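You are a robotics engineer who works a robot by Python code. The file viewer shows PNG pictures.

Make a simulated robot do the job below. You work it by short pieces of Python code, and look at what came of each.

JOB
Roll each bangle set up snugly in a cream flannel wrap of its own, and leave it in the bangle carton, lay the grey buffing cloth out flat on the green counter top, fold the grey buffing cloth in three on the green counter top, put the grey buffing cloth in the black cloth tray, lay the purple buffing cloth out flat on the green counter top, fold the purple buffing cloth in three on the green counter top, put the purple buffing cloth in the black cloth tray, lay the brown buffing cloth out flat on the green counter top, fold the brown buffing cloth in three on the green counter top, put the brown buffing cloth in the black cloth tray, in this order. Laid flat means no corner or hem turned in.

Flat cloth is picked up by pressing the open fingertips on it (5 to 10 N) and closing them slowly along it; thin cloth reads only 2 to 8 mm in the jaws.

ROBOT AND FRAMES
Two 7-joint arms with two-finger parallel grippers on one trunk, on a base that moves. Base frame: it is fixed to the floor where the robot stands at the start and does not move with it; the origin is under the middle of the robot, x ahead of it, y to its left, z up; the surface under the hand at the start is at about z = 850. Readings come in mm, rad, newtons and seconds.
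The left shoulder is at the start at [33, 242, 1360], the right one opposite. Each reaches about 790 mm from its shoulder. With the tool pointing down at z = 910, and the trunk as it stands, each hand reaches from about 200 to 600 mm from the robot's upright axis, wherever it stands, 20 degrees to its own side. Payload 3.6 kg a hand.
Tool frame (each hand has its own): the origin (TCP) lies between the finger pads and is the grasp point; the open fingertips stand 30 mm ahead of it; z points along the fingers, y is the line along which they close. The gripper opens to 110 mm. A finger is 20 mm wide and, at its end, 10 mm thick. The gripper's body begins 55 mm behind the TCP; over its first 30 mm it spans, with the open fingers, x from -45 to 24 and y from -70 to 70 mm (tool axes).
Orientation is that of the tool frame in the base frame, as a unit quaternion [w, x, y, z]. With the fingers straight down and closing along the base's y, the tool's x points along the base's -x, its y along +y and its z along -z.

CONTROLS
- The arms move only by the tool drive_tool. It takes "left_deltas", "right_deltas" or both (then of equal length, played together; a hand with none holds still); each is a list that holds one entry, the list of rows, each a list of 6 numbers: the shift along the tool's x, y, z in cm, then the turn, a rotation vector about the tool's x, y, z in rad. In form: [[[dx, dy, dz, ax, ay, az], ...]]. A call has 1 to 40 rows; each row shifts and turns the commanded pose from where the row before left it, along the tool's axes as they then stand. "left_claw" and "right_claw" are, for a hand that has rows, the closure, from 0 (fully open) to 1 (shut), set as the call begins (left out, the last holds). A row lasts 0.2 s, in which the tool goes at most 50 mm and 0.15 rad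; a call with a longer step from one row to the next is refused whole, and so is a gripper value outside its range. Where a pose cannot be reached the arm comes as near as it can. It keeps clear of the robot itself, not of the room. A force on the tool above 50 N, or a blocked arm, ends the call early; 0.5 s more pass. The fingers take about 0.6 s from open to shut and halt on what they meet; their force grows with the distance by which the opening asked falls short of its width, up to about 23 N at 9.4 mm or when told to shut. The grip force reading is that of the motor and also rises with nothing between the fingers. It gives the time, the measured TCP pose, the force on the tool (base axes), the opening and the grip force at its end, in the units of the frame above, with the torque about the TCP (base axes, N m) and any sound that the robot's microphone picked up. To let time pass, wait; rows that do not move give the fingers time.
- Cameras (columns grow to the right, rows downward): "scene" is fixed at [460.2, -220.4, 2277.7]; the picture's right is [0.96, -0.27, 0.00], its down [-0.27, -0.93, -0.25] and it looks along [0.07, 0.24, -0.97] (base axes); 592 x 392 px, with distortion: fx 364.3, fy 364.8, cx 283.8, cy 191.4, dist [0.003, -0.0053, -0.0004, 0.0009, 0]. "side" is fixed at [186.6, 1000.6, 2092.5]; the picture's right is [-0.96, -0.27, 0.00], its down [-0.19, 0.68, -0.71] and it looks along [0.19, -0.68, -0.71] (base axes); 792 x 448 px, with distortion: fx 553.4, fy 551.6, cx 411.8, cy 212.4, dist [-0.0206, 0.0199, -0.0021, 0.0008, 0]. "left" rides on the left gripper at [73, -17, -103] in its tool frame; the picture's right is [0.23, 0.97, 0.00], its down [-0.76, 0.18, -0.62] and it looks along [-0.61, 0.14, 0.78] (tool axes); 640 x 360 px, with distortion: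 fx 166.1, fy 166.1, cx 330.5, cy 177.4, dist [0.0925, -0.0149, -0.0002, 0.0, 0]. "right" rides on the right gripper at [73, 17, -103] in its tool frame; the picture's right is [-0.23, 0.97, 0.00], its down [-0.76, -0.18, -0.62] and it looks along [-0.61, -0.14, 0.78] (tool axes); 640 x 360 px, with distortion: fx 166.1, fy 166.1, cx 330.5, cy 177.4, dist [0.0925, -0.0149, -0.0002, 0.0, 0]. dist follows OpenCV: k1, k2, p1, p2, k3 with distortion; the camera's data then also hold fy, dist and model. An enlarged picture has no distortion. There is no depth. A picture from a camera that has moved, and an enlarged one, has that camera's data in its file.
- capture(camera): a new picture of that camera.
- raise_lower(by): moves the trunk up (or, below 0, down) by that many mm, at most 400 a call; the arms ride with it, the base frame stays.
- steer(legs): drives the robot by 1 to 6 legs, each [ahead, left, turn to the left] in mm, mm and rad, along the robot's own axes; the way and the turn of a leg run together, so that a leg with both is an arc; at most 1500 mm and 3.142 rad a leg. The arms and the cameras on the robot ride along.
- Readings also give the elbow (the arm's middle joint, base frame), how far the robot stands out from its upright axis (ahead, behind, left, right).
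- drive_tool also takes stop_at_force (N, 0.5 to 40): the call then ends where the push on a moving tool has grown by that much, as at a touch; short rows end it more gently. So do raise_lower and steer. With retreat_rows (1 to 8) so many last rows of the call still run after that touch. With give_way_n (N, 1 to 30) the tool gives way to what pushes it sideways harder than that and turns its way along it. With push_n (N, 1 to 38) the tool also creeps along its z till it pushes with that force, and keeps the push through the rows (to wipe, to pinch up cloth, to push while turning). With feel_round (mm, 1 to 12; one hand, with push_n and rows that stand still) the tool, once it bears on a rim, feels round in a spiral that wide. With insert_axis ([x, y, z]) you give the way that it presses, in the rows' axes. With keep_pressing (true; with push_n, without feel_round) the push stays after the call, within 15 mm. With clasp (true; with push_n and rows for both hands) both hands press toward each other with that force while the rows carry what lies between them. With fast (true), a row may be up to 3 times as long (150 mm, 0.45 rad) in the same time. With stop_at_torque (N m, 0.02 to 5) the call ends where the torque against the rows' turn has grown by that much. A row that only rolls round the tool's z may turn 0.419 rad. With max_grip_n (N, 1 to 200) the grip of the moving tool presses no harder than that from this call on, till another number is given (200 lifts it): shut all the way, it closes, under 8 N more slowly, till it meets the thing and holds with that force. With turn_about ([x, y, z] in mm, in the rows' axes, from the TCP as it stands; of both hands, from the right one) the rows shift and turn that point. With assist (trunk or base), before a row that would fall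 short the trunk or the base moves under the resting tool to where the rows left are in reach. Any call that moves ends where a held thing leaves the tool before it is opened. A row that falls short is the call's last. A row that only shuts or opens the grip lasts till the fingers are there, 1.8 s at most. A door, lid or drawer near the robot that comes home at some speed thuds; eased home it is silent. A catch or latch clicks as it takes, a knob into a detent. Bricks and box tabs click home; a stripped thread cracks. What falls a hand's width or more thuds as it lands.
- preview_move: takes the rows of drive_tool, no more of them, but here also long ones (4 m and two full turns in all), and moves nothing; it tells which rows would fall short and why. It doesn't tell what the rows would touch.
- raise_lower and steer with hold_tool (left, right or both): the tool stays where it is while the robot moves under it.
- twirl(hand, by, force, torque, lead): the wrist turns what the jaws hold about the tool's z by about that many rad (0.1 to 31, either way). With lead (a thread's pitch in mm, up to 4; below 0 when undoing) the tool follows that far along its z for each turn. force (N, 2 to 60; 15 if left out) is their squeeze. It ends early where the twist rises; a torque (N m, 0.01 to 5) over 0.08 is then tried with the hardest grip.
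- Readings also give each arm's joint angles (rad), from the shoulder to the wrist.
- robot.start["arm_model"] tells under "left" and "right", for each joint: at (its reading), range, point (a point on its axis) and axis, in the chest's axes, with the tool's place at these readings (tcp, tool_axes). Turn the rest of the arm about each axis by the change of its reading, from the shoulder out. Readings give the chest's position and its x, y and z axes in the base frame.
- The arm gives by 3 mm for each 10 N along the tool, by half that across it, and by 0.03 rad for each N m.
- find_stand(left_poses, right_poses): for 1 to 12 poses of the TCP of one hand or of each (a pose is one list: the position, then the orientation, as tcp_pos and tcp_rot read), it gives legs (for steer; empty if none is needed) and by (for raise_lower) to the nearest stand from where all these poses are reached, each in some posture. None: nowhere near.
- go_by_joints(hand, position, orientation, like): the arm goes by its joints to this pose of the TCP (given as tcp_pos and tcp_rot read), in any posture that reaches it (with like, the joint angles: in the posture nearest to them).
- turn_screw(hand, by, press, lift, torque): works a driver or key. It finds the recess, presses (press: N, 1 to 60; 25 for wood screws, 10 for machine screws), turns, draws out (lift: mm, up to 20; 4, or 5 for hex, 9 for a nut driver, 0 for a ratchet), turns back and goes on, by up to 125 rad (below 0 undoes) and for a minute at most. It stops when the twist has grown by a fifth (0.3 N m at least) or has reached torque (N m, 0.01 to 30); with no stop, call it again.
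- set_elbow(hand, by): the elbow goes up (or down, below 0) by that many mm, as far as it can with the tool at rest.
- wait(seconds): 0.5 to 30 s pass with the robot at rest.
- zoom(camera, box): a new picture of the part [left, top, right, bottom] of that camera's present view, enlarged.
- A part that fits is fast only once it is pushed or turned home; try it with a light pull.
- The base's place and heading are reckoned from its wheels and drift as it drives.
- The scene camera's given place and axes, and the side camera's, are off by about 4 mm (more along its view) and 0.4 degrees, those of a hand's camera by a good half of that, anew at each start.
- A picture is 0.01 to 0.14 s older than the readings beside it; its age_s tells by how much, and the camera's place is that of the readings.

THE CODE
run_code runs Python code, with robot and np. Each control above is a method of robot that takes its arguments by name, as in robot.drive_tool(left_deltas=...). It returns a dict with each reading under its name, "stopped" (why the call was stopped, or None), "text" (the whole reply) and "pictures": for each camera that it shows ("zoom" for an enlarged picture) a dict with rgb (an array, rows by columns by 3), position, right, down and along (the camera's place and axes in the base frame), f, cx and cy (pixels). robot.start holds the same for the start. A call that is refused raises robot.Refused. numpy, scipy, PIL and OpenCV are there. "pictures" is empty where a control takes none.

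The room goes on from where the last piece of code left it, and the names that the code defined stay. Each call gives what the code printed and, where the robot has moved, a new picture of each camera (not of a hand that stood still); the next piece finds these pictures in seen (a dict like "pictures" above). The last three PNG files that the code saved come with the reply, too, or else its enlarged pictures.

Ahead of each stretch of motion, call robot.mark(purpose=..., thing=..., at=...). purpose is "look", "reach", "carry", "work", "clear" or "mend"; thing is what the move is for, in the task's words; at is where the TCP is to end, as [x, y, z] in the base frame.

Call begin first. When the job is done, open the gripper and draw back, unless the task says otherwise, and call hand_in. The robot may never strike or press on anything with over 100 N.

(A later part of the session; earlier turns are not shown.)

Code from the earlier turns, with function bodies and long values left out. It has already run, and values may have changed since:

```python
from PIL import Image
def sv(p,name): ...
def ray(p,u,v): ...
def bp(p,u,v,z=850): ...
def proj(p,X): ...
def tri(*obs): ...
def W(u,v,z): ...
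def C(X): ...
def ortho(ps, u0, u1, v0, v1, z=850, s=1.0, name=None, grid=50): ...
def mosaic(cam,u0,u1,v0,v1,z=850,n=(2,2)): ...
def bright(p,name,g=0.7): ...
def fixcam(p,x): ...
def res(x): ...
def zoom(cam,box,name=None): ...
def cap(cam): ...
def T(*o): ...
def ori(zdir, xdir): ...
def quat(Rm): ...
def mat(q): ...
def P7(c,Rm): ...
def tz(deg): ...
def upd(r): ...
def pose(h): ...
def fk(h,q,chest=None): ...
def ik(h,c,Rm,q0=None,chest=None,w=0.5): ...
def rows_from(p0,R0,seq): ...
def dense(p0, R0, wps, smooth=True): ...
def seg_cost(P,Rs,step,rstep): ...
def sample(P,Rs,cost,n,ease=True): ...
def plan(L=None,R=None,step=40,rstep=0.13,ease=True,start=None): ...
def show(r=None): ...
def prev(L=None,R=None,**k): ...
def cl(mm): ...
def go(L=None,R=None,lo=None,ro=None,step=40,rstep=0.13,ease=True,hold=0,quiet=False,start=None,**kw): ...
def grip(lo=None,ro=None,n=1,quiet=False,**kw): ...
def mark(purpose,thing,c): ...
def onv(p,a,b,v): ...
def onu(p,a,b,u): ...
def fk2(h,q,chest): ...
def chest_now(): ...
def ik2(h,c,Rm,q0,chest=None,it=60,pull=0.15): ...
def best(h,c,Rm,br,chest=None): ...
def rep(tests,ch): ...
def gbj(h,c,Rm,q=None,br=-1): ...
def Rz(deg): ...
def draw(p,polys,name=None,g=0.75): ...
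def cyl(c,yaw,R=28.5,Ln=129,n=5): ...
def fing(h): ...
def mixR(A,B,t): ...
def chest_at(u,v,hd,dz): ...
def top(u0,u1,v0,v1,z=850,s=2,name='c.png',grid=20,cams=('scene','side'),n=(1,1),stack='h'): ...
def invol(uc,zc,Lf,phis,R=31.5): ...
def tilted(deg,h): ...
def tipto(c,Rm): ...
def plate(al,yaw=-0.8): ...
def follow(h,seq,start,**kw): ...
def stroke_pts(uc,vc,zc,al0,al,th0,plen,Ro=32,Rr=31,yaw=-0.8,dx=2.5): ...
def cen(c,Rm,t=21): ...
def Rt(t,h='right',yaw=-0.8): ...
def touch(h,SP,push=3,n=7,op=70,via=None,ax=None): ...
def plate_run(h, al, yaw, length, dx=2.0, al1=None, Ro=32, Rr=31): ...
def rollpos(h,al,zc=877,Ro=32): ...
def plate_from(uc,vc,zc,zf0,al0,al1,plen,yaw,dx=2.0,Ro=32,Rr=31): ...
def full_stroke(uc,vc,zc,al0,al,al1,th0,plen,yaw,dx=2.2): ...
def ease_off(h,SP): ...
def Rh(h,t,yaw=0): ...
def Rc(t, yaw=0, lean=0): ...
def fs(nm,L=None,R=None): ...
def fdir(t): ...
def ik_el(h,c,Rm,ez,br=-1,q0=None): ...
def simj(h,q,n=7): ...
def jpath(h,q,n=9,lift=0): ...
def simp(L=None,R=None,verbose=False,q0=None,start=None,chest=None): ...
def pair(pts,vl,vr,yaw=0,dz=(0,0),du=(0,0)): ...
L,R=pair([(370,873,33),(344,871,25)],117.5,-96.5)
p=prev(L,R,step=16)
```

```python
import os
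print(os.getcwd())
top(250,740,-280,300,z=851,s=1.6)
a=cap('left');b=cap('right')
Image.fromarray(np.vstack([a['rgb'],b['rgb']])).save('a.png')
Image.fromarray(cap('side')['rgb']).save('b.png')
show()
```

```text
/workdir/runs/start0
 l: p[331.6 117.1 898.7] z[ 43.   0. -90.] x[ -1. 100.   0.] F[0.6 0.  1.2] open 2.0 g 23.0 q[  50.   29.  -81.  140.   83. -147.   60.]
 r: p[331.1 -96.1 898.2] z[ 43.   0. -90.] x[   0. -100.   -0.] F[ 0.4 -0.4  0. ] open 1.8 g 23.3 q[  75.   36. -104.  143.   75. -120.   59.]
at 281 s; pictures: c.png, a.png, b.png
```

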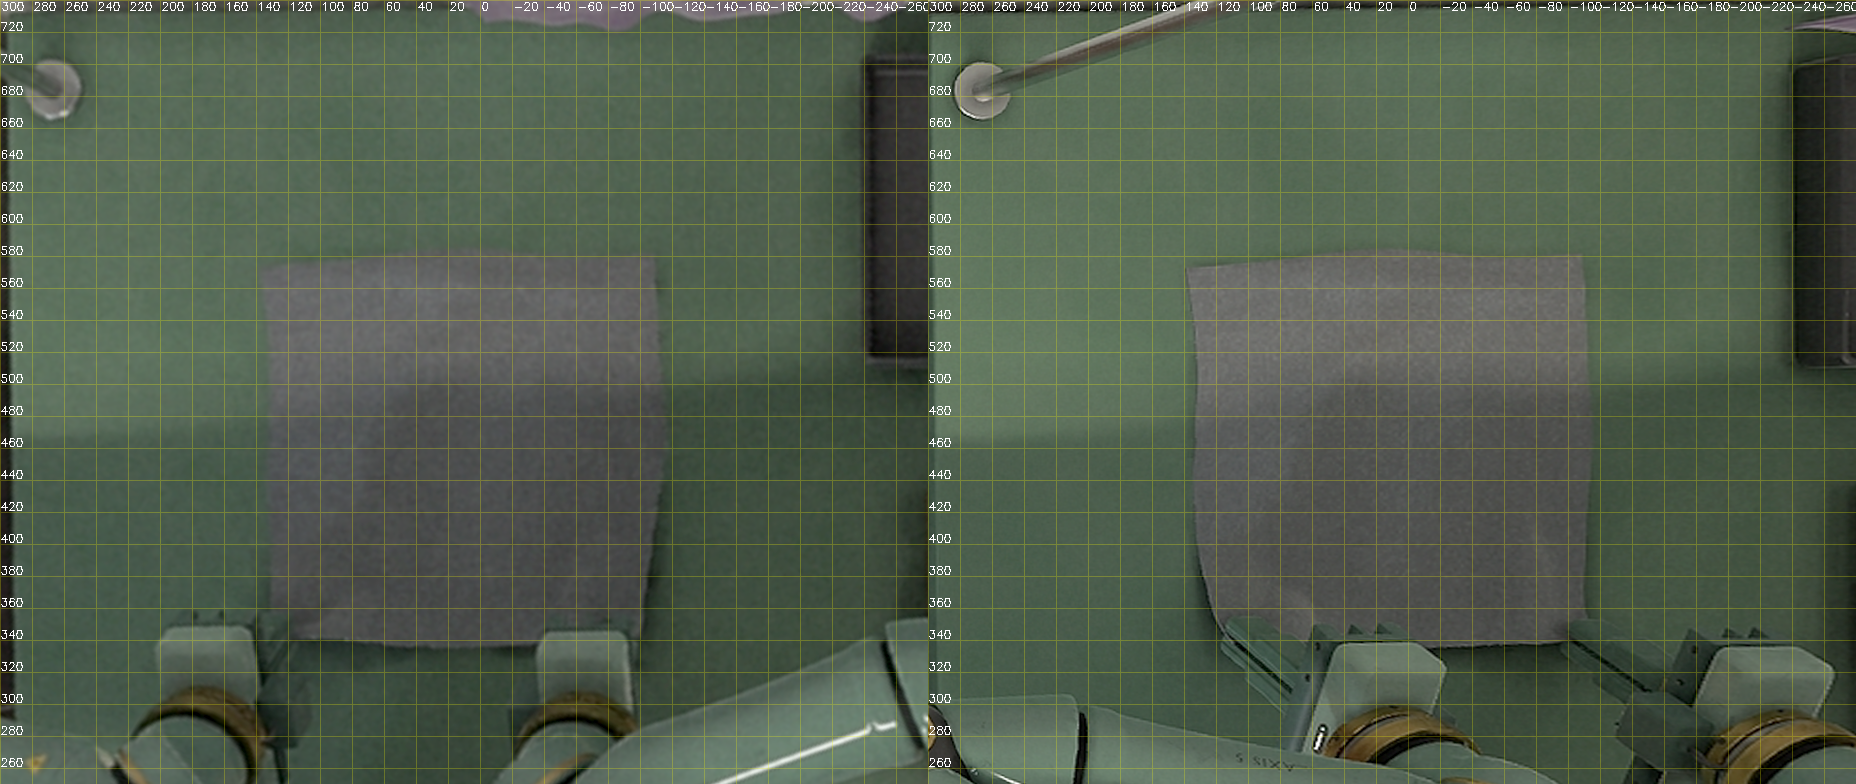

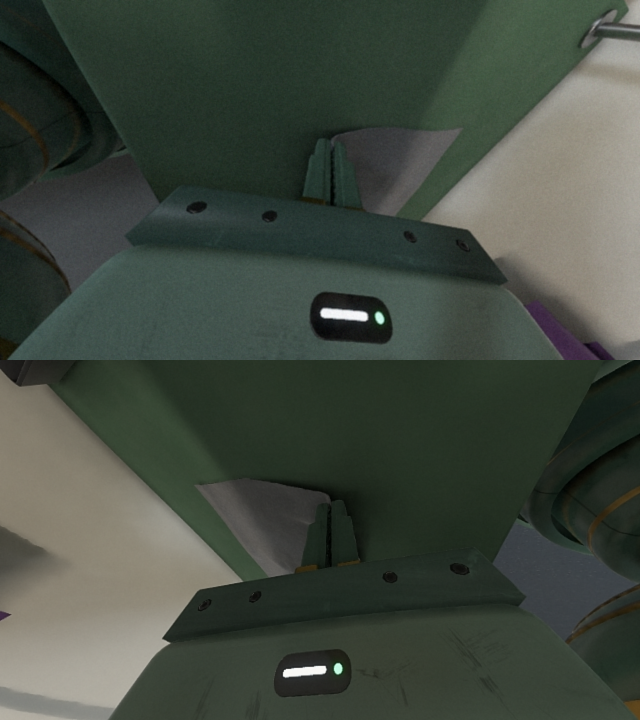

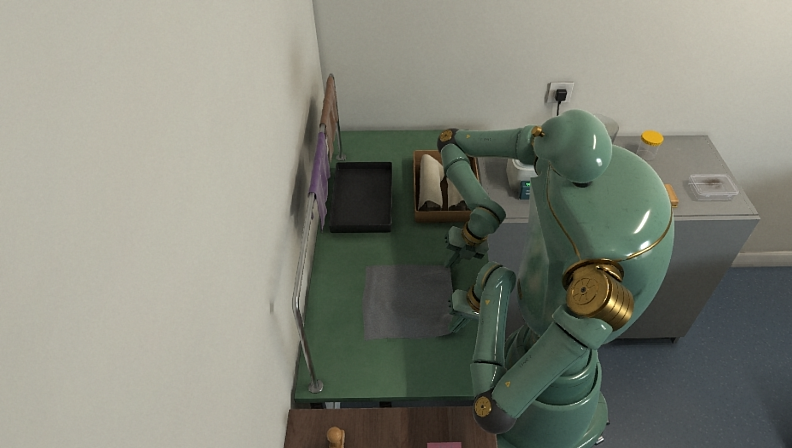

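```python
L,R=pair([(340,861,25)],117,-96);simp(L,R);prev(L,R)
L,R=pair([(340,861,25),(337,885,21),(360,920,10),(450,930,0),(558,890,0),(558,850,0),(540,890,0),(490,925,15),(425,875,25),(420,900,20),(357,890,0),(357,850,0),(380,900,0),(430,925,-10),(495,875,-25)],117,-96)
simp(L,R,verbose=True)
```

```text
sim l err 0.0 min elbow [269.2 395.9 985.8] end elbow [269.2 395.9 985.8] min wrist z 1060 q [  48.   30.  -81.  139.   78. -144.   57.]
 sim r err 0.0 min elbow [ 319.1 -375.5 1082.8] end elbow [ 319.1 -375.5 1082.8] min wrist z 1060 q [  74.   35. -105.  142.   73. -120.   59.]
n [1, 1] every row is in reach
   l [326.7 117.  901.6] [  51.   29.  -80.  140.   87. -147.   61.] 0 el [281.7 393.7 996.2]
   l [334.2 117.  923.1] [  57.   29.  -76.  139.  101. -148.   64.] 0 el [ 302.2  392.2 1017.9]
   l [348.9 117.  942. ] [  62.   29.  -72.  135.  111. -145.   61.] 0 el [ 317.7  392.5 1039. ]
   l [369.5 117.  951.2] [  64.   29.  -69.  130.  116. -144.   56.] 0 el [ 323.9  391.1 1047.5]
   l [394.1 117.  953.9] [  64.   28.  -66.  124.  118. -144.   50.] 0 el [ 327.   386.7 1048.9]
   l [418.8 117.  956.6] [  65.   26.  -63.  117.  120. -144.   45.] 0 el [ 331.8  379.9 1051.6]
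   l [443.4 117.  959.3] [  66.   24.  -61.  109.  123. -145.   41.] 0 el [ 337.9  370.9 1055.8]
   l [467.  117.  953.7] [  65.   22.  -59.  103.  121. -145.   36.] 0 el [ 339.2  359.6 1050.5]
   l [490.2 117.  945.1] [  63.   19.  -56.   97.  117. -146.   30.] 0 el [ 338.8  345.6 1042.1]
   l [513.4 117.  936.5] [  62.   16.  -52.   90.  112. -147.   24.] 0 el [ 338.8  329.  1034.8]
   l [536.6 117.  927.9] [  61.   12.  -48.   83.  105. -146.   17.] 0 el [ 339.4  309.8 1029.7]
   l [558.  117.  918.1] [  60.    8.  -44.   76.   97. -143.    9.] 0 el [ 340.5  290.5 1027.8]
   l [558.  117.  893.3] [  58.    7.  -42.   74.   90. -139.    3.] 0 el [ 332.3  285.  1015.2]
   l [553.3 117.  890.5] [  57.    8.  -43.   75.   91. -139.    4.] 0 el [ 329.5  287.4 1011.7]
   l [543.1 117.  913. ] [  58.    9.  -44.   80.   99. -146.   13.] 0 el [ 332.5  296.1 1017. ]
   l [525.2 117.  928.7] [  57.   13.  -46.   90.  103. -148.   20.] 0 el [ 327.8  314.1 1014.2]
   l [503.9 117.  941.2] [  56.   16.  -48.  101.  103. -149.   27.] 0 el [ 320.1  332.2 1009.6]
   l [482.6 117.  953.8] [  55.   19.  -51.  111.  102. -150.   33.] 0 el [ 314.7  347.4 1008.6]
   l [462.7 117.  939.5] [  50.   20.  -51.  116.   96. -149.   33.] 0 el [296.7 352.  990.1]
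   l [442.8 117.  924.7] [  45.   21.  -52.  121.   88. -148.   33.] 0 el [276.  355.3 971.9]
   l [422.9 117.  910. ] [  40.   22.  -54.  125.   79. -146.   31.] 0 el [253.9 359.2 955.9]
   l [411.2 117.  913.8] [  40.   22.  -54.  128.   84. -150.   36.] 0 el [253.9 360.4 956.4]
   l [403.5 117.  927.2] [  45.   23.  -55.  127.  102. -158.   49.] 0 el [274.5 363.2 973.7]
   l [388.6 117.  924.9] [  49.   24.  -58.  127.  110. -157.   53.] 0 el [285.6 371.2 987.6]
   l [373.6 117.  922.6] [  51.   25.  -60.  126.  116. -155.   55.] 0 el [292.7 376.3 997.4]
   l [358.6 117.  920.3] [  53.   26.  -62.  125.  122. -153.   56.] 0 el [ 296.9  379.5 1003.7]
   l [357. 117. 898.] [  47.   25.  -60.  124.  117. -154.   53.] 0 el [278.2 374.8 982.4]
   l [359.8 117.  886.2] [  44.   24.  -58.  122.  114. -155.   50.] 0 el [267.2 370.2 970.7]
   l [370.2 117.  908.7] [  50.   25.  -59.  122.  120. -154.   53.] 0 el [288.9 373.6 992.1]
   l [381.2 117.  930.5] [  55.   25.  -60.  121.  125. -153.   54.] 0 el [ 307.1  375.4 1013.3]
   l [403.8 117.  940.6] [  59.   24.  -59.  114.  130. -153.   51.] 0 el [ 320.6  369.7 1027.6]
   l [426.4 117.  950.6] [  63.   23.  -59.  106.  135. -153.   47.] 0 el [ 333.8  362.3 1043. ]
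   l [447.5 117.  945.7] [  64.   20.  -58.   97.  138. -155.   43.] 0 el [ 340.   350.5 1046.5]
   l [467.5 117.  931.2] [  64.   17.  -57.   87.  138. -157.   39.] 0 el [ 343.3  334.  1044.1]
   l [487.6 117.  916.7] [  65.   13.  -55.   76.  138. -159.   34.] 0 el [ 348.   313.  1044.7]
   l [507.7 117.  902.2] [  66.    8.  -52.   62.  137. -162.   28.] 0 el [ 353.6  285.1 1048.9]
 sim l err 0.0 min elbow [253.9 359.2 955.9] end elbow [ 353.6  285.1 1048.9] min wrist z 1074 q [  66.    8.  -52.   62.  137. -162.   28.]
   r [326.7 -96.  901.6] [  76.   35. -103.  142.   78. -119.   58.] 3 el [ 324.9 -374.5 1094.1]
   r [334.2 -96.  923.1] [  81.   36.  -98.  142.   89. -116.   54.] 0 el [ 329.8 -380.1 1116.9]
   r [348.9 -96.  942. ] [  84.   37.  -94.  138.   99. -112.   47.] 0 el [ 332.6 -384.4 1136.5]
   r [369.5 -96.  951.2] [  86.   38.  -91.  132.  105. -111.   40.] 0 el [ 333.8 -385.4 1144.8]
   r [394.1 -96.  953.9] [  86.   37.  -89.  126.  108. -110.   33.] 0 el [ 335.8 -382.9 1146.7]
   r [418.8 -96.  956.6] [  87.   36.  -88.  119.  112. -110.   27.] 0 el [ 339.6 -377.4 1148.5]
   r [443.4 -96.  959.3] [  87.   34.  -87.  111.  116. -110.   22.] 0 el [ 344.9 -369.1 1150.3]
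   r [467.  -96.  953.7] [  86.   32.  -86.  105.  116. -110.   17.] 0 el [ 348.8 -360.3 1145.6]
   r [490.2 -96.  945.1] [  85.   30.  -85.   99.  114. -110.   13.] 0 el [ 352.3 -350.6 1138.8]
   r [513.4 -96.  936.5] [  84.   28.  -84.   92.  113. -110.    8.] 0 el [ 356.2 -339.1 1132.5]
   r [536.6 -96.  927.9] [  83.   25.  -83.   85.  111. -109.    3.] 0 el [ 360.3 -325.5 1126.8]
   r [558.  -96.  918.1] [  82.   22.  -82.   77.  110. -108.   -2.] 0 el [ 364.1 -310.7 1121. ]
   r [558.  -96.  893.3] [  79.   22.  -82.   76.  106. -105.   -4.] 0 el [ 361.2 -307.  1107.1]
   r [553.3 -96.  890.5] [  79.   22.  -82.   77.  106. -105.   -4.] 0 el [ 359.7 -309.8 1105.4]
   r [543.1 -96.  913. ] [  81.   24.  -82.   82.  109. -108.    1.] 0 el [ 360.  -319.8 1117.4]
   r [525.2 -96.  928.7] [  82.   28.  -83.   92.  107. -107.    7.] 0 el [ 354.4 -338.5 1124.6]
   r [503.9 -96.  941.2] [  83.   32.  -84.  103.  102. -106.   14.] 0 el [ 347.1 -356.7 1129.7]
   r [482.6 -96.  953.8] [  84.   34.  -85.  112.   98. -107.   21.] 0 el [ 341.  -370.3 1135.2]
   r [462.7 -96.  939.5] [  81.   36.  -87.  118.   92. -107.   26.] 0 el [ 334.3 -376.8 1125. ]
   r [442.8 -96.  924.7] [  79.   37.  -89.  123.   85. -107.   30.] 0 el [ 327.9 -381.3 1113.7]
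   r [422.9 -96.  910. ] [  76.   37.  -92.  128.   79. -108.   35.] 0 el [ 321.6 -383.9 1101.2]
   r [411.2 -96.  913.8] [  77.   38.  -92.  130.   80. -110.   38.] 0 el [ 321.9 -384.7 1103.5]
   r [403.5 -96.  927.2] [  80.   38.  -91.  130.   90. -110.   37.] 0 el [ 326.7 -384.8 1116.9]
   r [388.6 -96.  924.9] [  80.   37.  -91.  129.   96. -110.   37.] 0 el [ 327.6 -384.6 1119.5]
   r [373.6 -96.  922.6] [  81.   37.  -91.  128.  101. -109.   36.] 0 el [ 328.3 -384.3 1121.1]
   r [358.6 -96.  920.3] [  81.   37.  -91.  128.  107. -109.   35.] 0 el [ 328.7 -384.  1121.5]
   r [357. -96. 898.] [  77.   37.  -91.  126.  103. -107.   33.] 0 el [ 323.9 -383.1 1105.8]
   r [359.8 -96.  886.2] [  75.   37.  -91.  124.  101. -107.   32.] 0 el [ 321.4 -382.1 1097.8]
   r [370.2 -96.  908.7] [  79.   37.  -90.  124.  106. -108.   31.] 0 el [ 327.4 -382.  1113.6]
   r [381.2 -96.  930.5] [  82.   37.  -89.  123.  111. -109.   31.] 0 el [ 332.7 -381.2 1129.1]
   r [403.8 -96.  940.6] [  84.   35.  -88.  116.  118. -110.   25.] 0 el [ 339.1 -374.4 1137.6]
   r [426.4 -96.  950.6] [  86.   33.  -87.  108.  125. -112.   21.] 0 el [ 346.5 -364.7 1145.7]
   r [447.5 -96.  945.7] [  86.   31.  -87.   99.  129. -114.   16.] 0 el [ 352.9 -351.4 1143.7]
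   r [467.5 -96.  931.2] [  85.   27.  -87.   89.  132. -116.   10.] 0 el [ 359.1 -334.2 1135.8]
   r [487.6 -96.  916.7] [  84.   23.  -87.   77.  135. -119.    5.] 0 el [ 365.6 -312.1 1128.5]
   r [507.7 -96.  902.2] [  83.   17.  -88.   64.  139. -123.   -1.] 0 el [ 372.  -282.9 1121.7]
 sim r err 3.2 min elbow [ 324.9 -374.5 1094.1] end elbow [ 372.  -282.9 1121.7] min wrist z 1074 q [  83.   17.  -88.   64.  139. -123.   -1.]
at 281 s; pictures: scene, side
```

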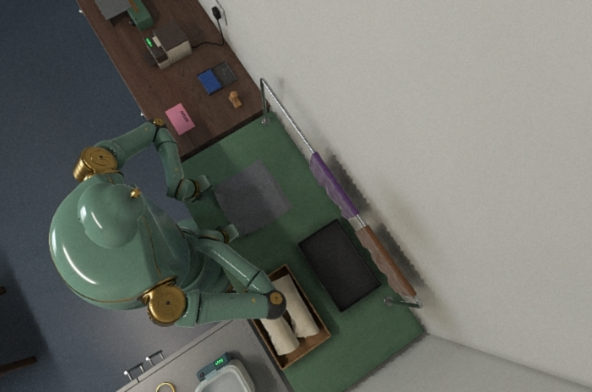

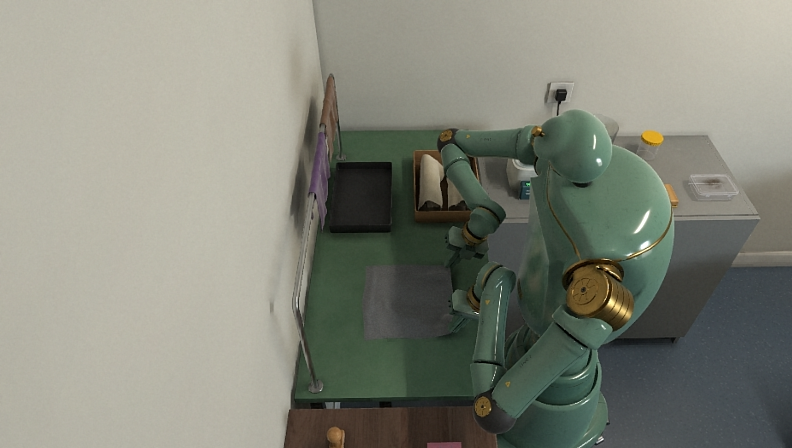

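```python
L,R=pair([(340,861,25)],117,-96)
mark('carry','grey buffing cloth',L[-1][0])
go(L,R,step=6,quiet=True)
L,R=pair([(337,886,21),(355,925,12),(440,940,0)],117,-96)
mark('clear','grey buffing cloth',L[-1][0])
grip(lo=14,ro=14,n=2,quiet=True)
go(L,R,step=22)
top(280,640,-180,200,z=851,s=2.2)
a=cap('left');b=cap('right')
Image.fromarray(np.vstack([a['rgb'],b['rgb']])).save('a.png')
```

```text
l: p[439.1 117.5 969.9] z[   0.   -0. -100.] x[ -0. 100.  -0.] F[ 0.4 -0.1  0.6] open 13.9 g 0.1 q[  72.   27.  -67.  111.  123. -136.   38.]
 r: p[440.8 -96.1 970. ] z[  -1.    0. -100.] x[  -0. -100.   -0.] F[ 0.2 -0.2  0.2] open 13.8 g 0.1 q[  89.   34.  -87.  112.  119. -111.   23.]
 t 284.7 stopped: None chest [  58.3   25.8 1202.1]
  | left joints allow a turn about the tool's z of: [3.84, -2.618]
  | right joints allow a turn about the tool's z of: [3.142, -3.84]
  | stops so far: 1
at 285 s; pictures: scene, right, left, side, c.png, a.png
```

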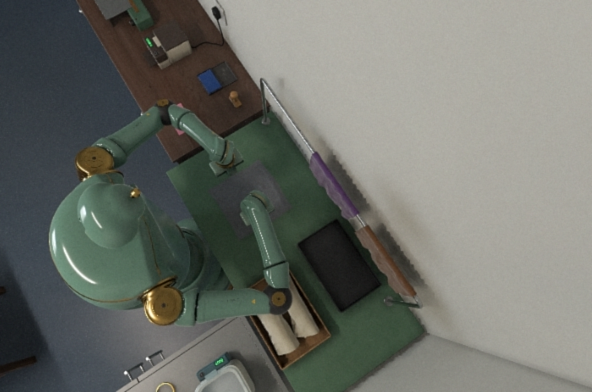

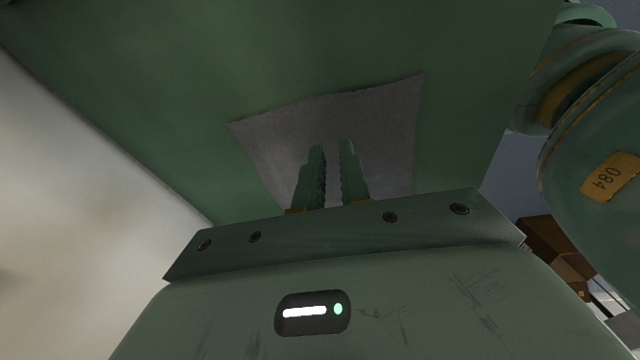

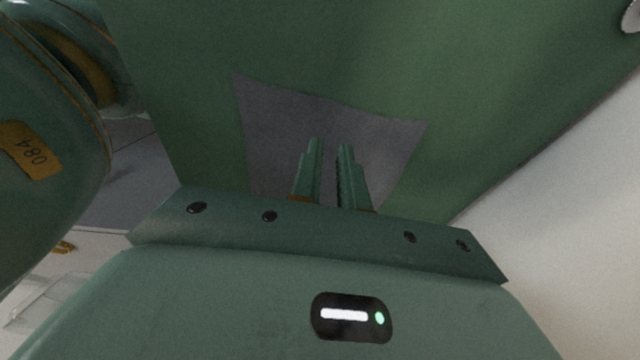

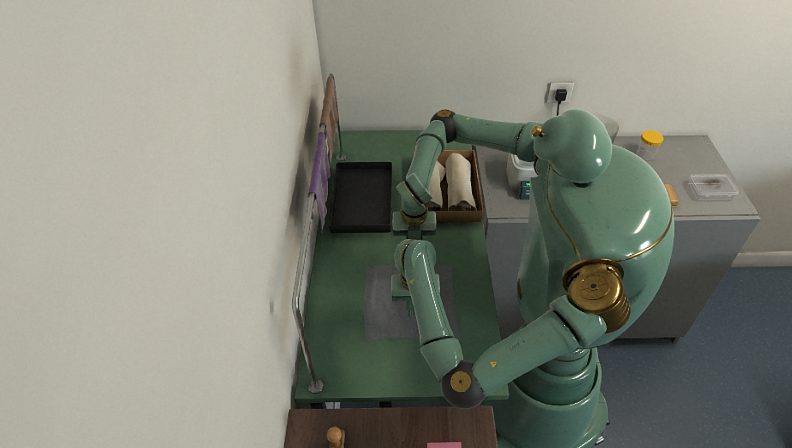

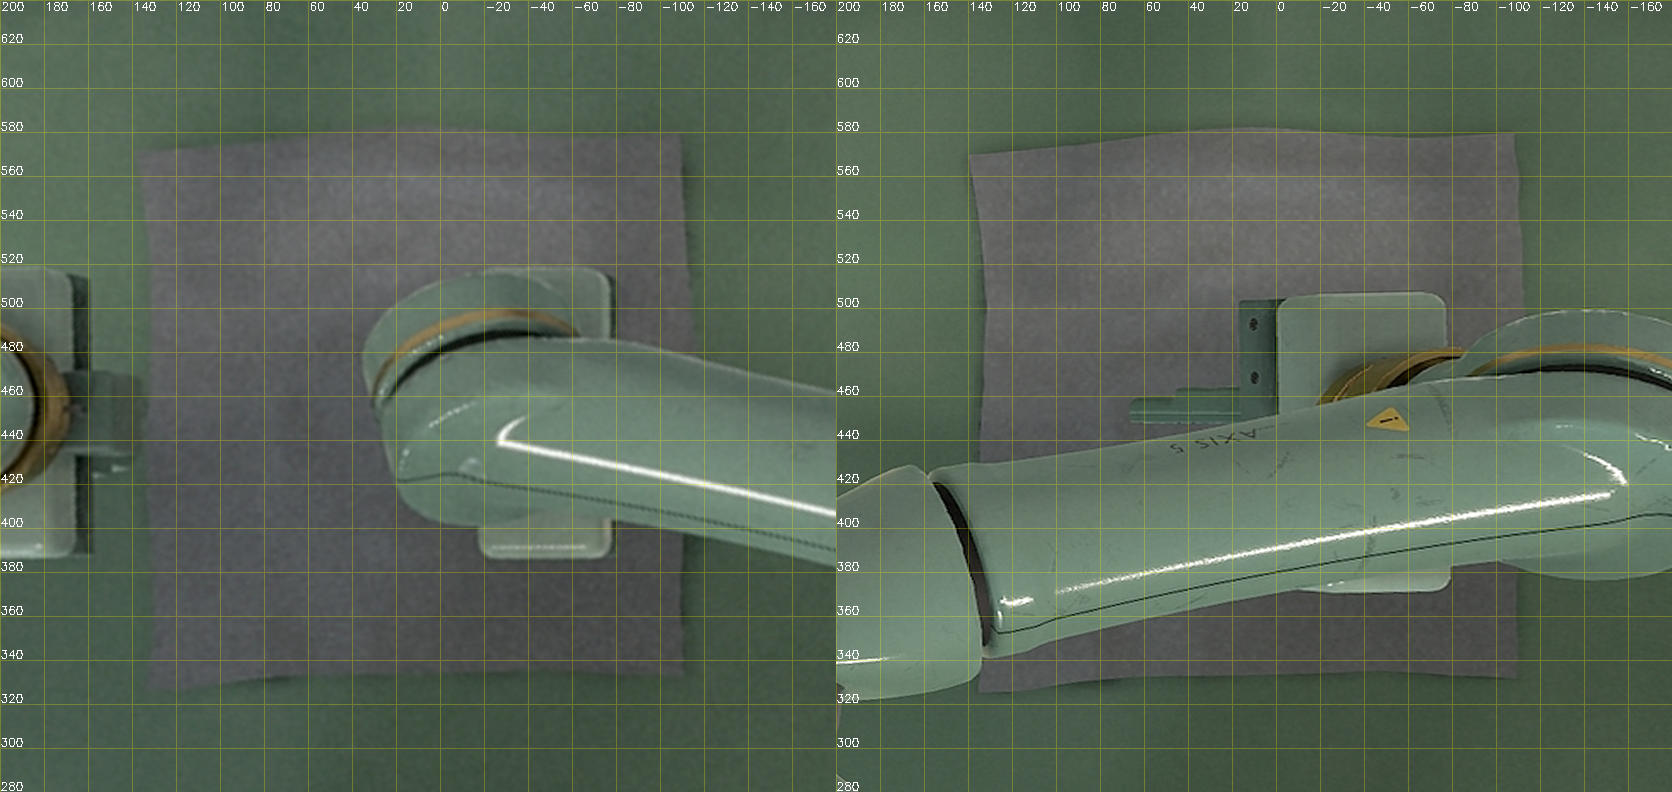

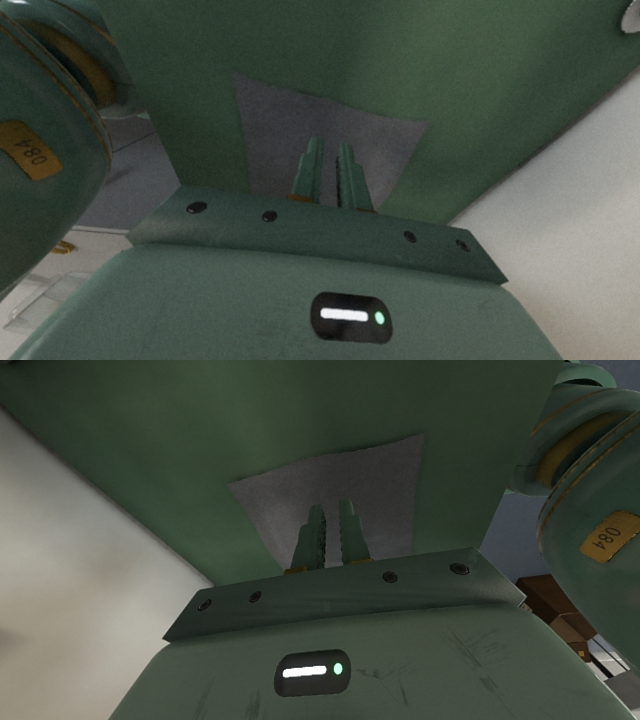

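```python
import time
zl=zoom('left',[215,50,455,185]);zr=zoom('right',[210,50,450,185])
oa=ortho([a,zl],300,610,40,180,z=851,s=3,grid=10);ob=ortho([b,zr],300,610,-150,-10,z=851,s=3,grid=10)
Image.fromarray(np.hstack([oa,ob])).save('a.png')
z1=zoom('side',[345,250,477,350],'b.png')
z2=zoom('scene',[200,150,310,245],'c.png')
time.sleep(1.0)
```

```text
at 285 s; pictures: a.png, b.png, c.png
```

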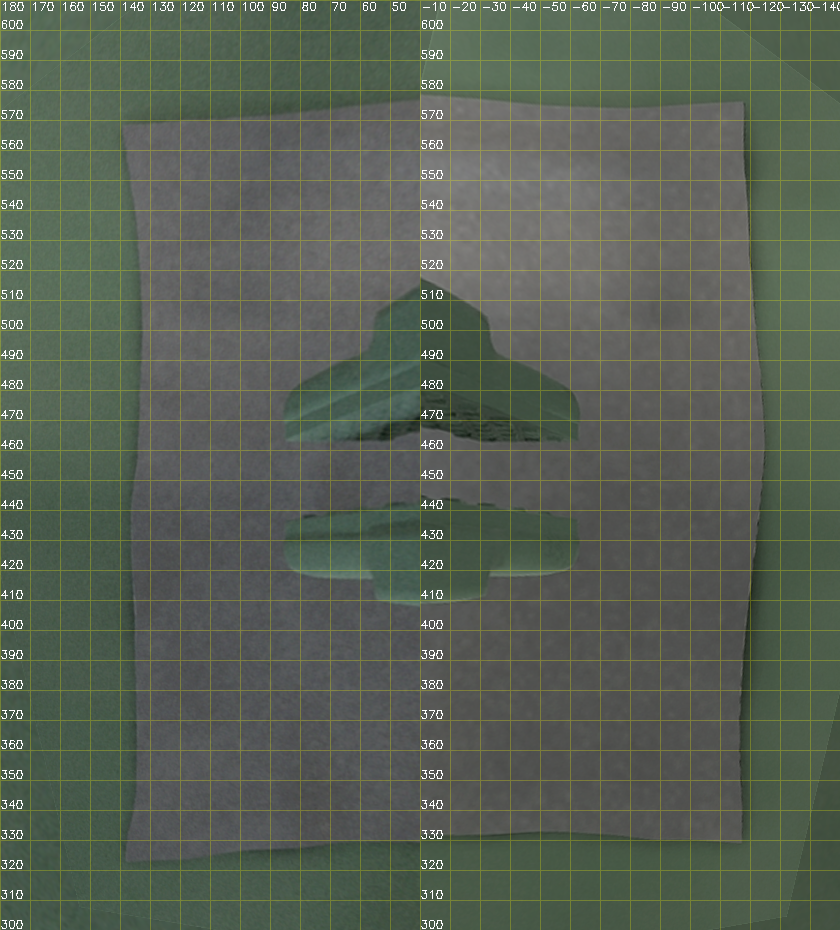

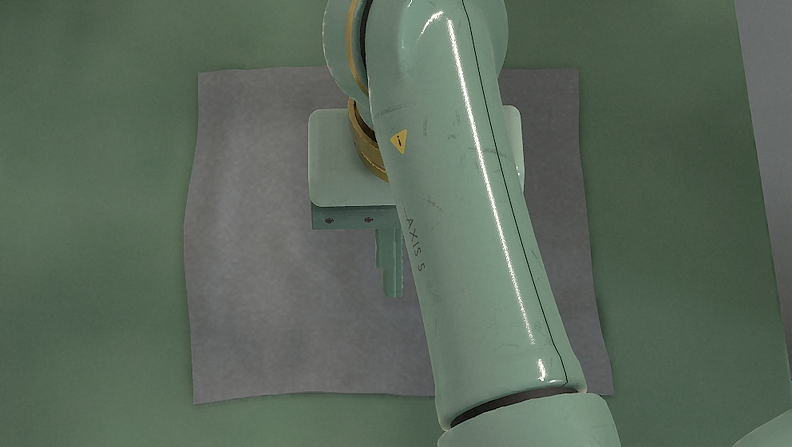

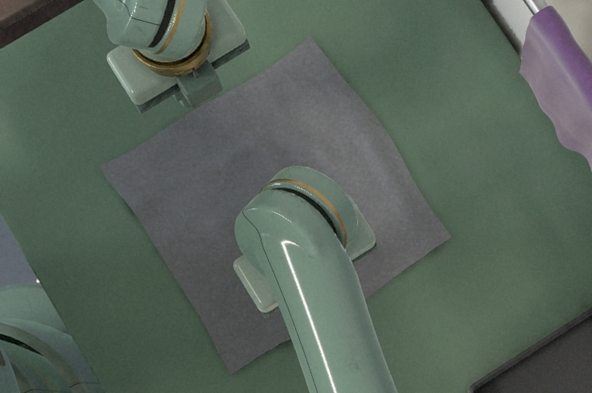

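```python
RL0=Rh('left',0);RR0=Rh('right',0)
L=[((520,117,950),RL0),((549.5,117,915),RL0),((549.5,117,892),RL0)]
R=[((525,-96,950),RR0),((555,-96,915),RR0),((555,-96,892),RR0)]
simp(L,R)
mark('reach','grey buffing cloth',(549.5,117,880))
go(L,R,lo=28,ro=28,step=30)
a=cap('left');b=cap('right')
zl=zoom('left',[250,80,410,190]);zr=zoom('right',[240,80,400,190])
ia=draw(zl,fing('left'));ib=draw(zr,fing('right'))
Image.fromarray(np.vstack([ia,ib])).save('a.png')
oa=ortho([a,zl],490,610,70,170,z=851,s=5,grid=10);ob=ortho([b,zr],490,610,-150,-50,z=851,s=5,grid=10)
Image.fromarray(np.hstack([oa,ob])).save('b.png')
```

```text
sim l err 0.0 min elbow [ 341.8  313.2 1034.8] end elbow [ 341.8  313.2 1034.8] min wrist z 1082 q [  62.   13.  -54.   77.   96. -130.    5.]
 sim r err 0.0 min elbow [ 360.  -308.7 1105.7] end elbow [ 360.  -308.7 1105.7] min wrist z 1082 q [  79.   22.  -81.   76.  106. -105.   -4.]
 l: p[550.1 117.3 892. ] z[  -0.   -0. -100.] x[ -0. 100.  -0.] F[ 0.3 -0.1  1.1] open 27.9 g 0.0 q[  63.   13.  -54.   76.   96. -130.    5.]
 r: p[555.  -96.5 892.4] z[   0.   -0. -100.] x[  -0. -100.    0.] F[ 0.4 -0.1  0.1] open 27.8 g 0.1 q[  79.   22.  -82.   77.  106. -105.   -3.]
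 t 286.5 stopped: None chest [  58.4   25.8 1202.3]
  | left joints allow a turn about the tool's z of: [2.967, -2.967]
  | right joints allow a turn about the tool's z of: [3.142, -2.967]
  | stops so far: 1
at 286 s; pictures: scene, right, left, side, a.png, b.png
```

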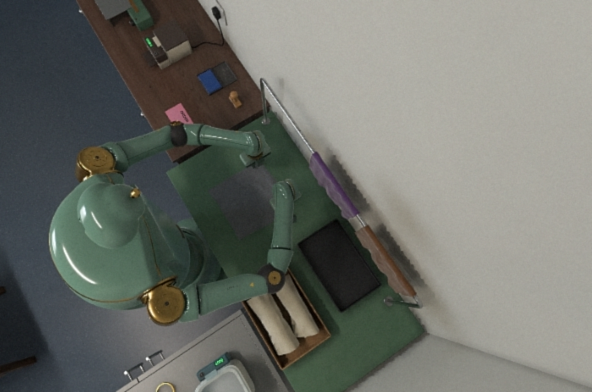

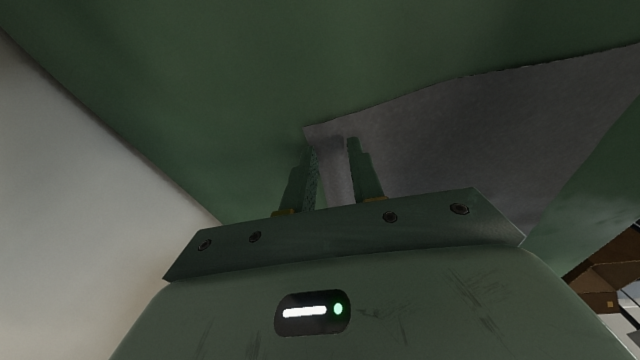

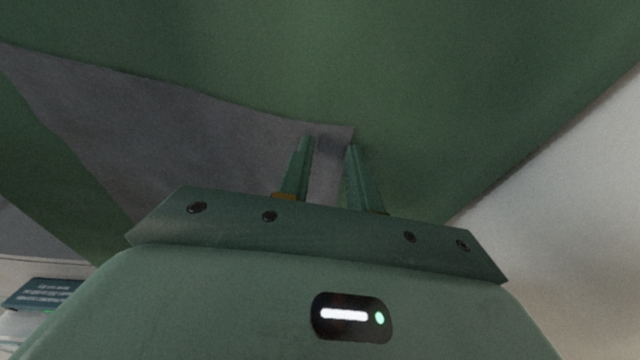

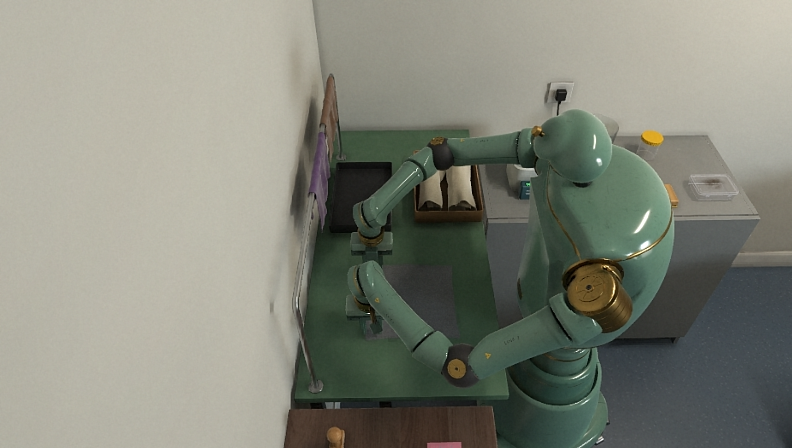

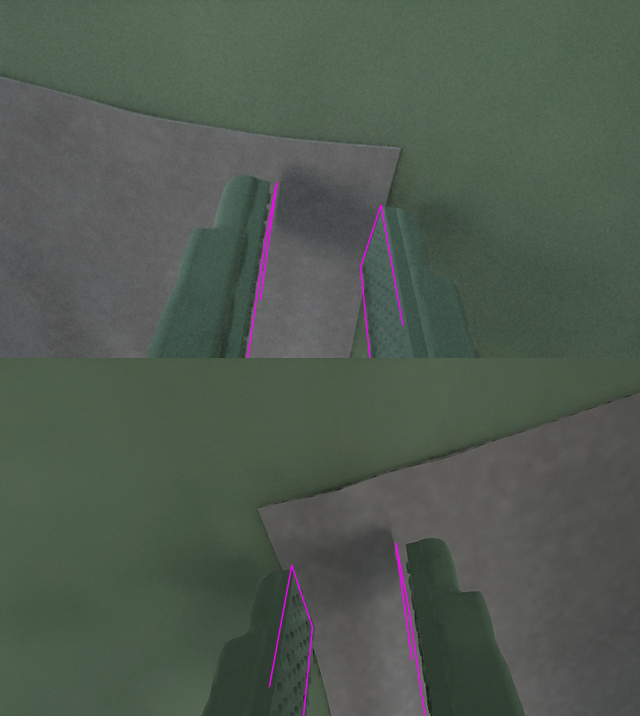

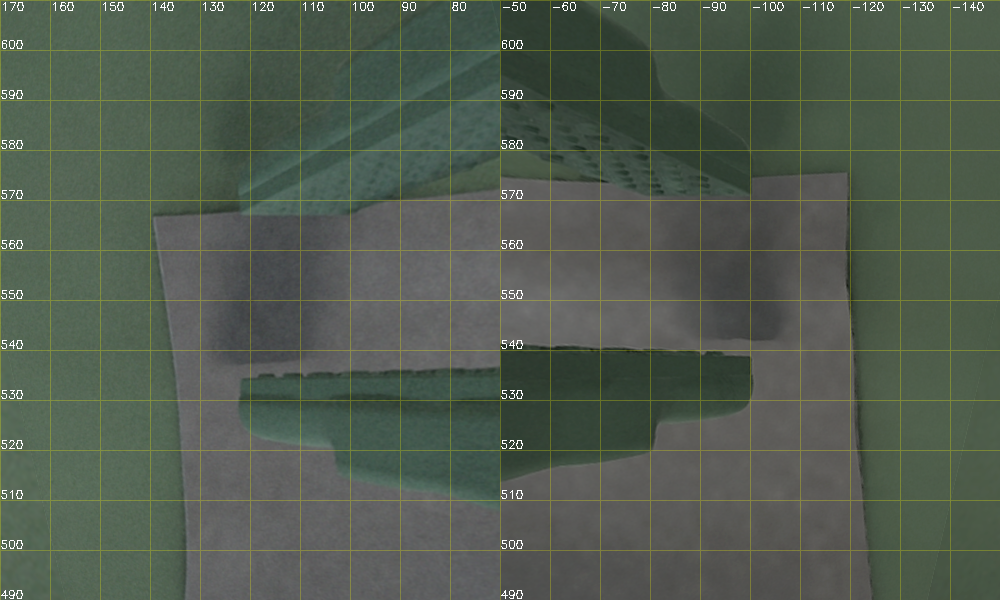

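```python
mark('reach','grey buffing cloth',(548,117,879))
go([((548,117,881),RL0)],[((554.5,-96,881),RR0)],step=7,hold=6,push_n=7)
r=grip(lo=0,ro=0,n=6,push_n=7,max_grip_n=200)
def hands(name='a.png',bl=[230,60,430,190],br=[220,60,420,190]):
    zl=zoom('left',bl);zr=zoom('right',br)
    g=lambda p:np.clip(255*(p['rgb']/255.)**0.65,0,255).astype(np.uint8)
    A,B=g(zl),g(zr);h=min(A.shape[0],B.shape[0])
    Image.fromarray(np.hstack([A[:h],B[:h]])).save(name);return zl,zr
hands()
top(280,640,-180,200,z=851,s=2.0)
```

```text
l: p[547.5 117.2 878.8] z[   1.    0. -100.] x[  0. 100.   0.] F[ 1.5 -0.   6.2] open 27.8 g 0.0 q[  61.   13.  -55.   76.   93. -127.    3.]
 r: p[554.2 -95.4 878.3] z[   0.   -0. -100.] x[  -0. -100.    0.] F[-0.7 -1.3  7.1] open 27.8 g 0.3 q[  78.   22.  -82.   75.  104. -103.   -5.]
 t 288.5 stopped: None chest [  57.3   26.  1202.7]
  | left joints allow a turn about the tool's z of: [2.967, -2.967]
  | right joints allow a turn about the tool's z of: [3.142, -2.967]
  | stops so far: 1
 l: p[547.5 116.7 878.7] z[   1.    0. -100.] x[  0. 100.   0.] F[-0.9  0.5  6.7] open 2.3 g 15.2 q[  61.   13.  -55.   76.   93. -127.    3.]
 r: p[554.2 -95.4 878.3] z[   1.   -0. -100.] x[   0. -100.    0.] F[0.6 0.4 6.9] open 2.5 g 11.6 q[  77.   22.  -82.   76.  104. -103.   -5.]
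 t 294.6 stopped: None chest [  57.4   26.3 1202.7]
  | left joints allow a turn about the tool's z of: [2.967, -2.967]
  | right joints allow a turn about the tool's z of: [3.142, -2.967]
  | stops so far: 1
at 295 s; pictures: scene, right, left, side, a.png, c.png
```

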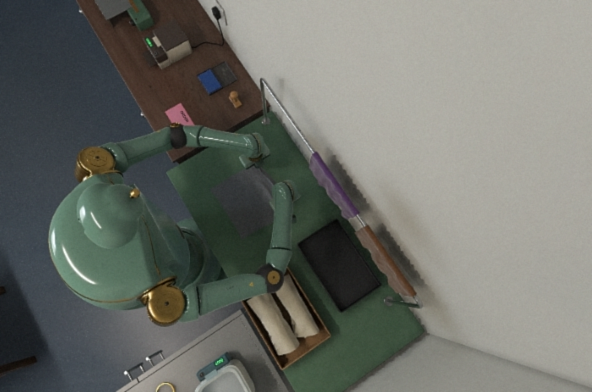

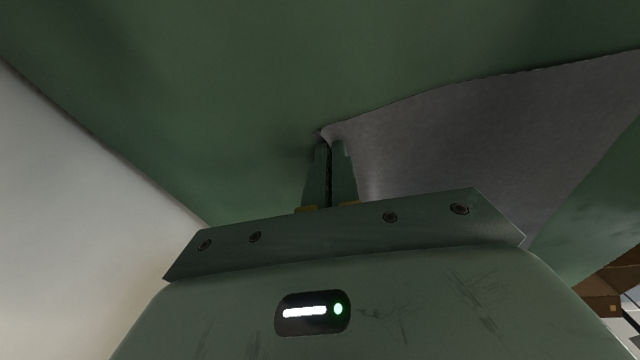

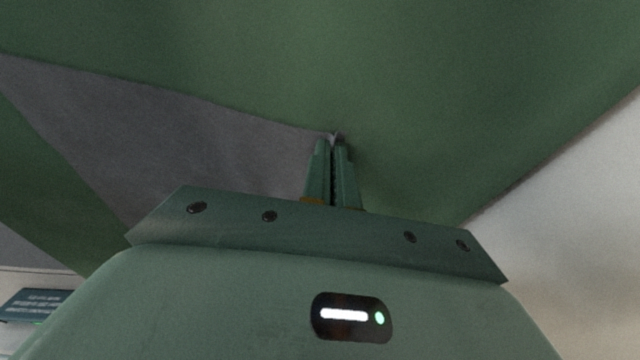

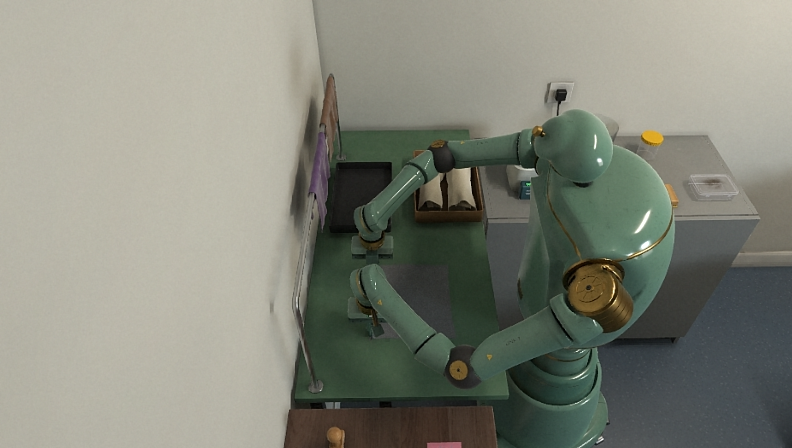

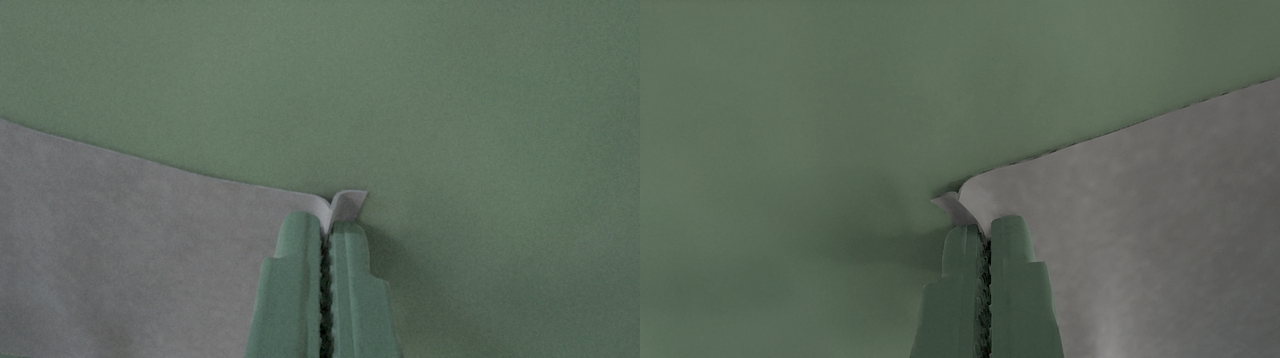

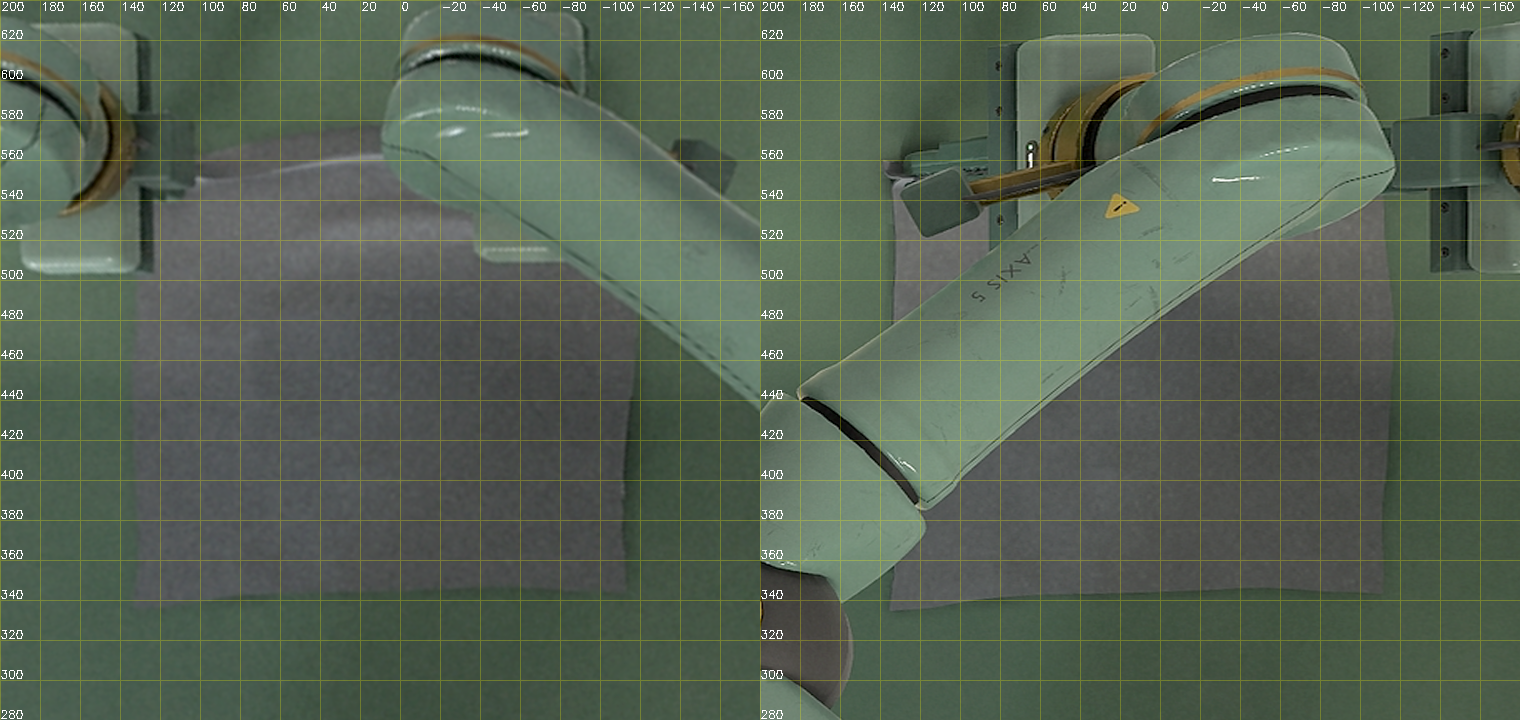

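```python
L,R=pair([(544,868,0),(528,890,5),(500,900,12),(472,889,18),(451,866,22)],117,-96,du=(0,7))
simp(L,R)
mark('work','grey buffing cloth',L[-1][0])
go(L,R,step=14)
hands()
top(280,640,-180,200,z=853,s=2.0)
```

```text
sim l err 0.0 min elbow [281.4 381.3 990.1] end elbow [281.4 381.3 990.1] min wrist z 1070 q [  49.   26.  -63.  120.   77. -130.   27.]
 sim r err 0.0 min elbow [ 319.9 -379.1 1093.6] end elbow [ 319.9 -379.1 1093.6] min wrist z 1070 q [  74.   36.  -90.  121.   77. -103.   28.]
 l: p[439.8 118.2 892.1] z[ 37.  -1. -93.] x[  1. 100.  -0.] F[ 0.6 -1.8  0.9] open 2.3 g 15.3 q[  49.   27.  -63.  120.   76. -129.   26.]
 r: p[447.5 -95.8 891.3] z[ 37.   0. -93.] x[  -0. -100.   -0.] F[0.1 1.1 0.1] open 2.3 g 11.8 q[  74.   36.  -90.  120.   77. -103.   27.]
 t 297.4 stopped: None chest [  58.1   26.4 1203. ]
  | left joints allow a turn about the tool's z of: [3.491, -3.142]
  | right joints allow a turn about the tool's z of: [2.618, -3.491]
  | stops so far: 1
at 297 s; pictures: scene, right, left, side, a.png, c.png
```

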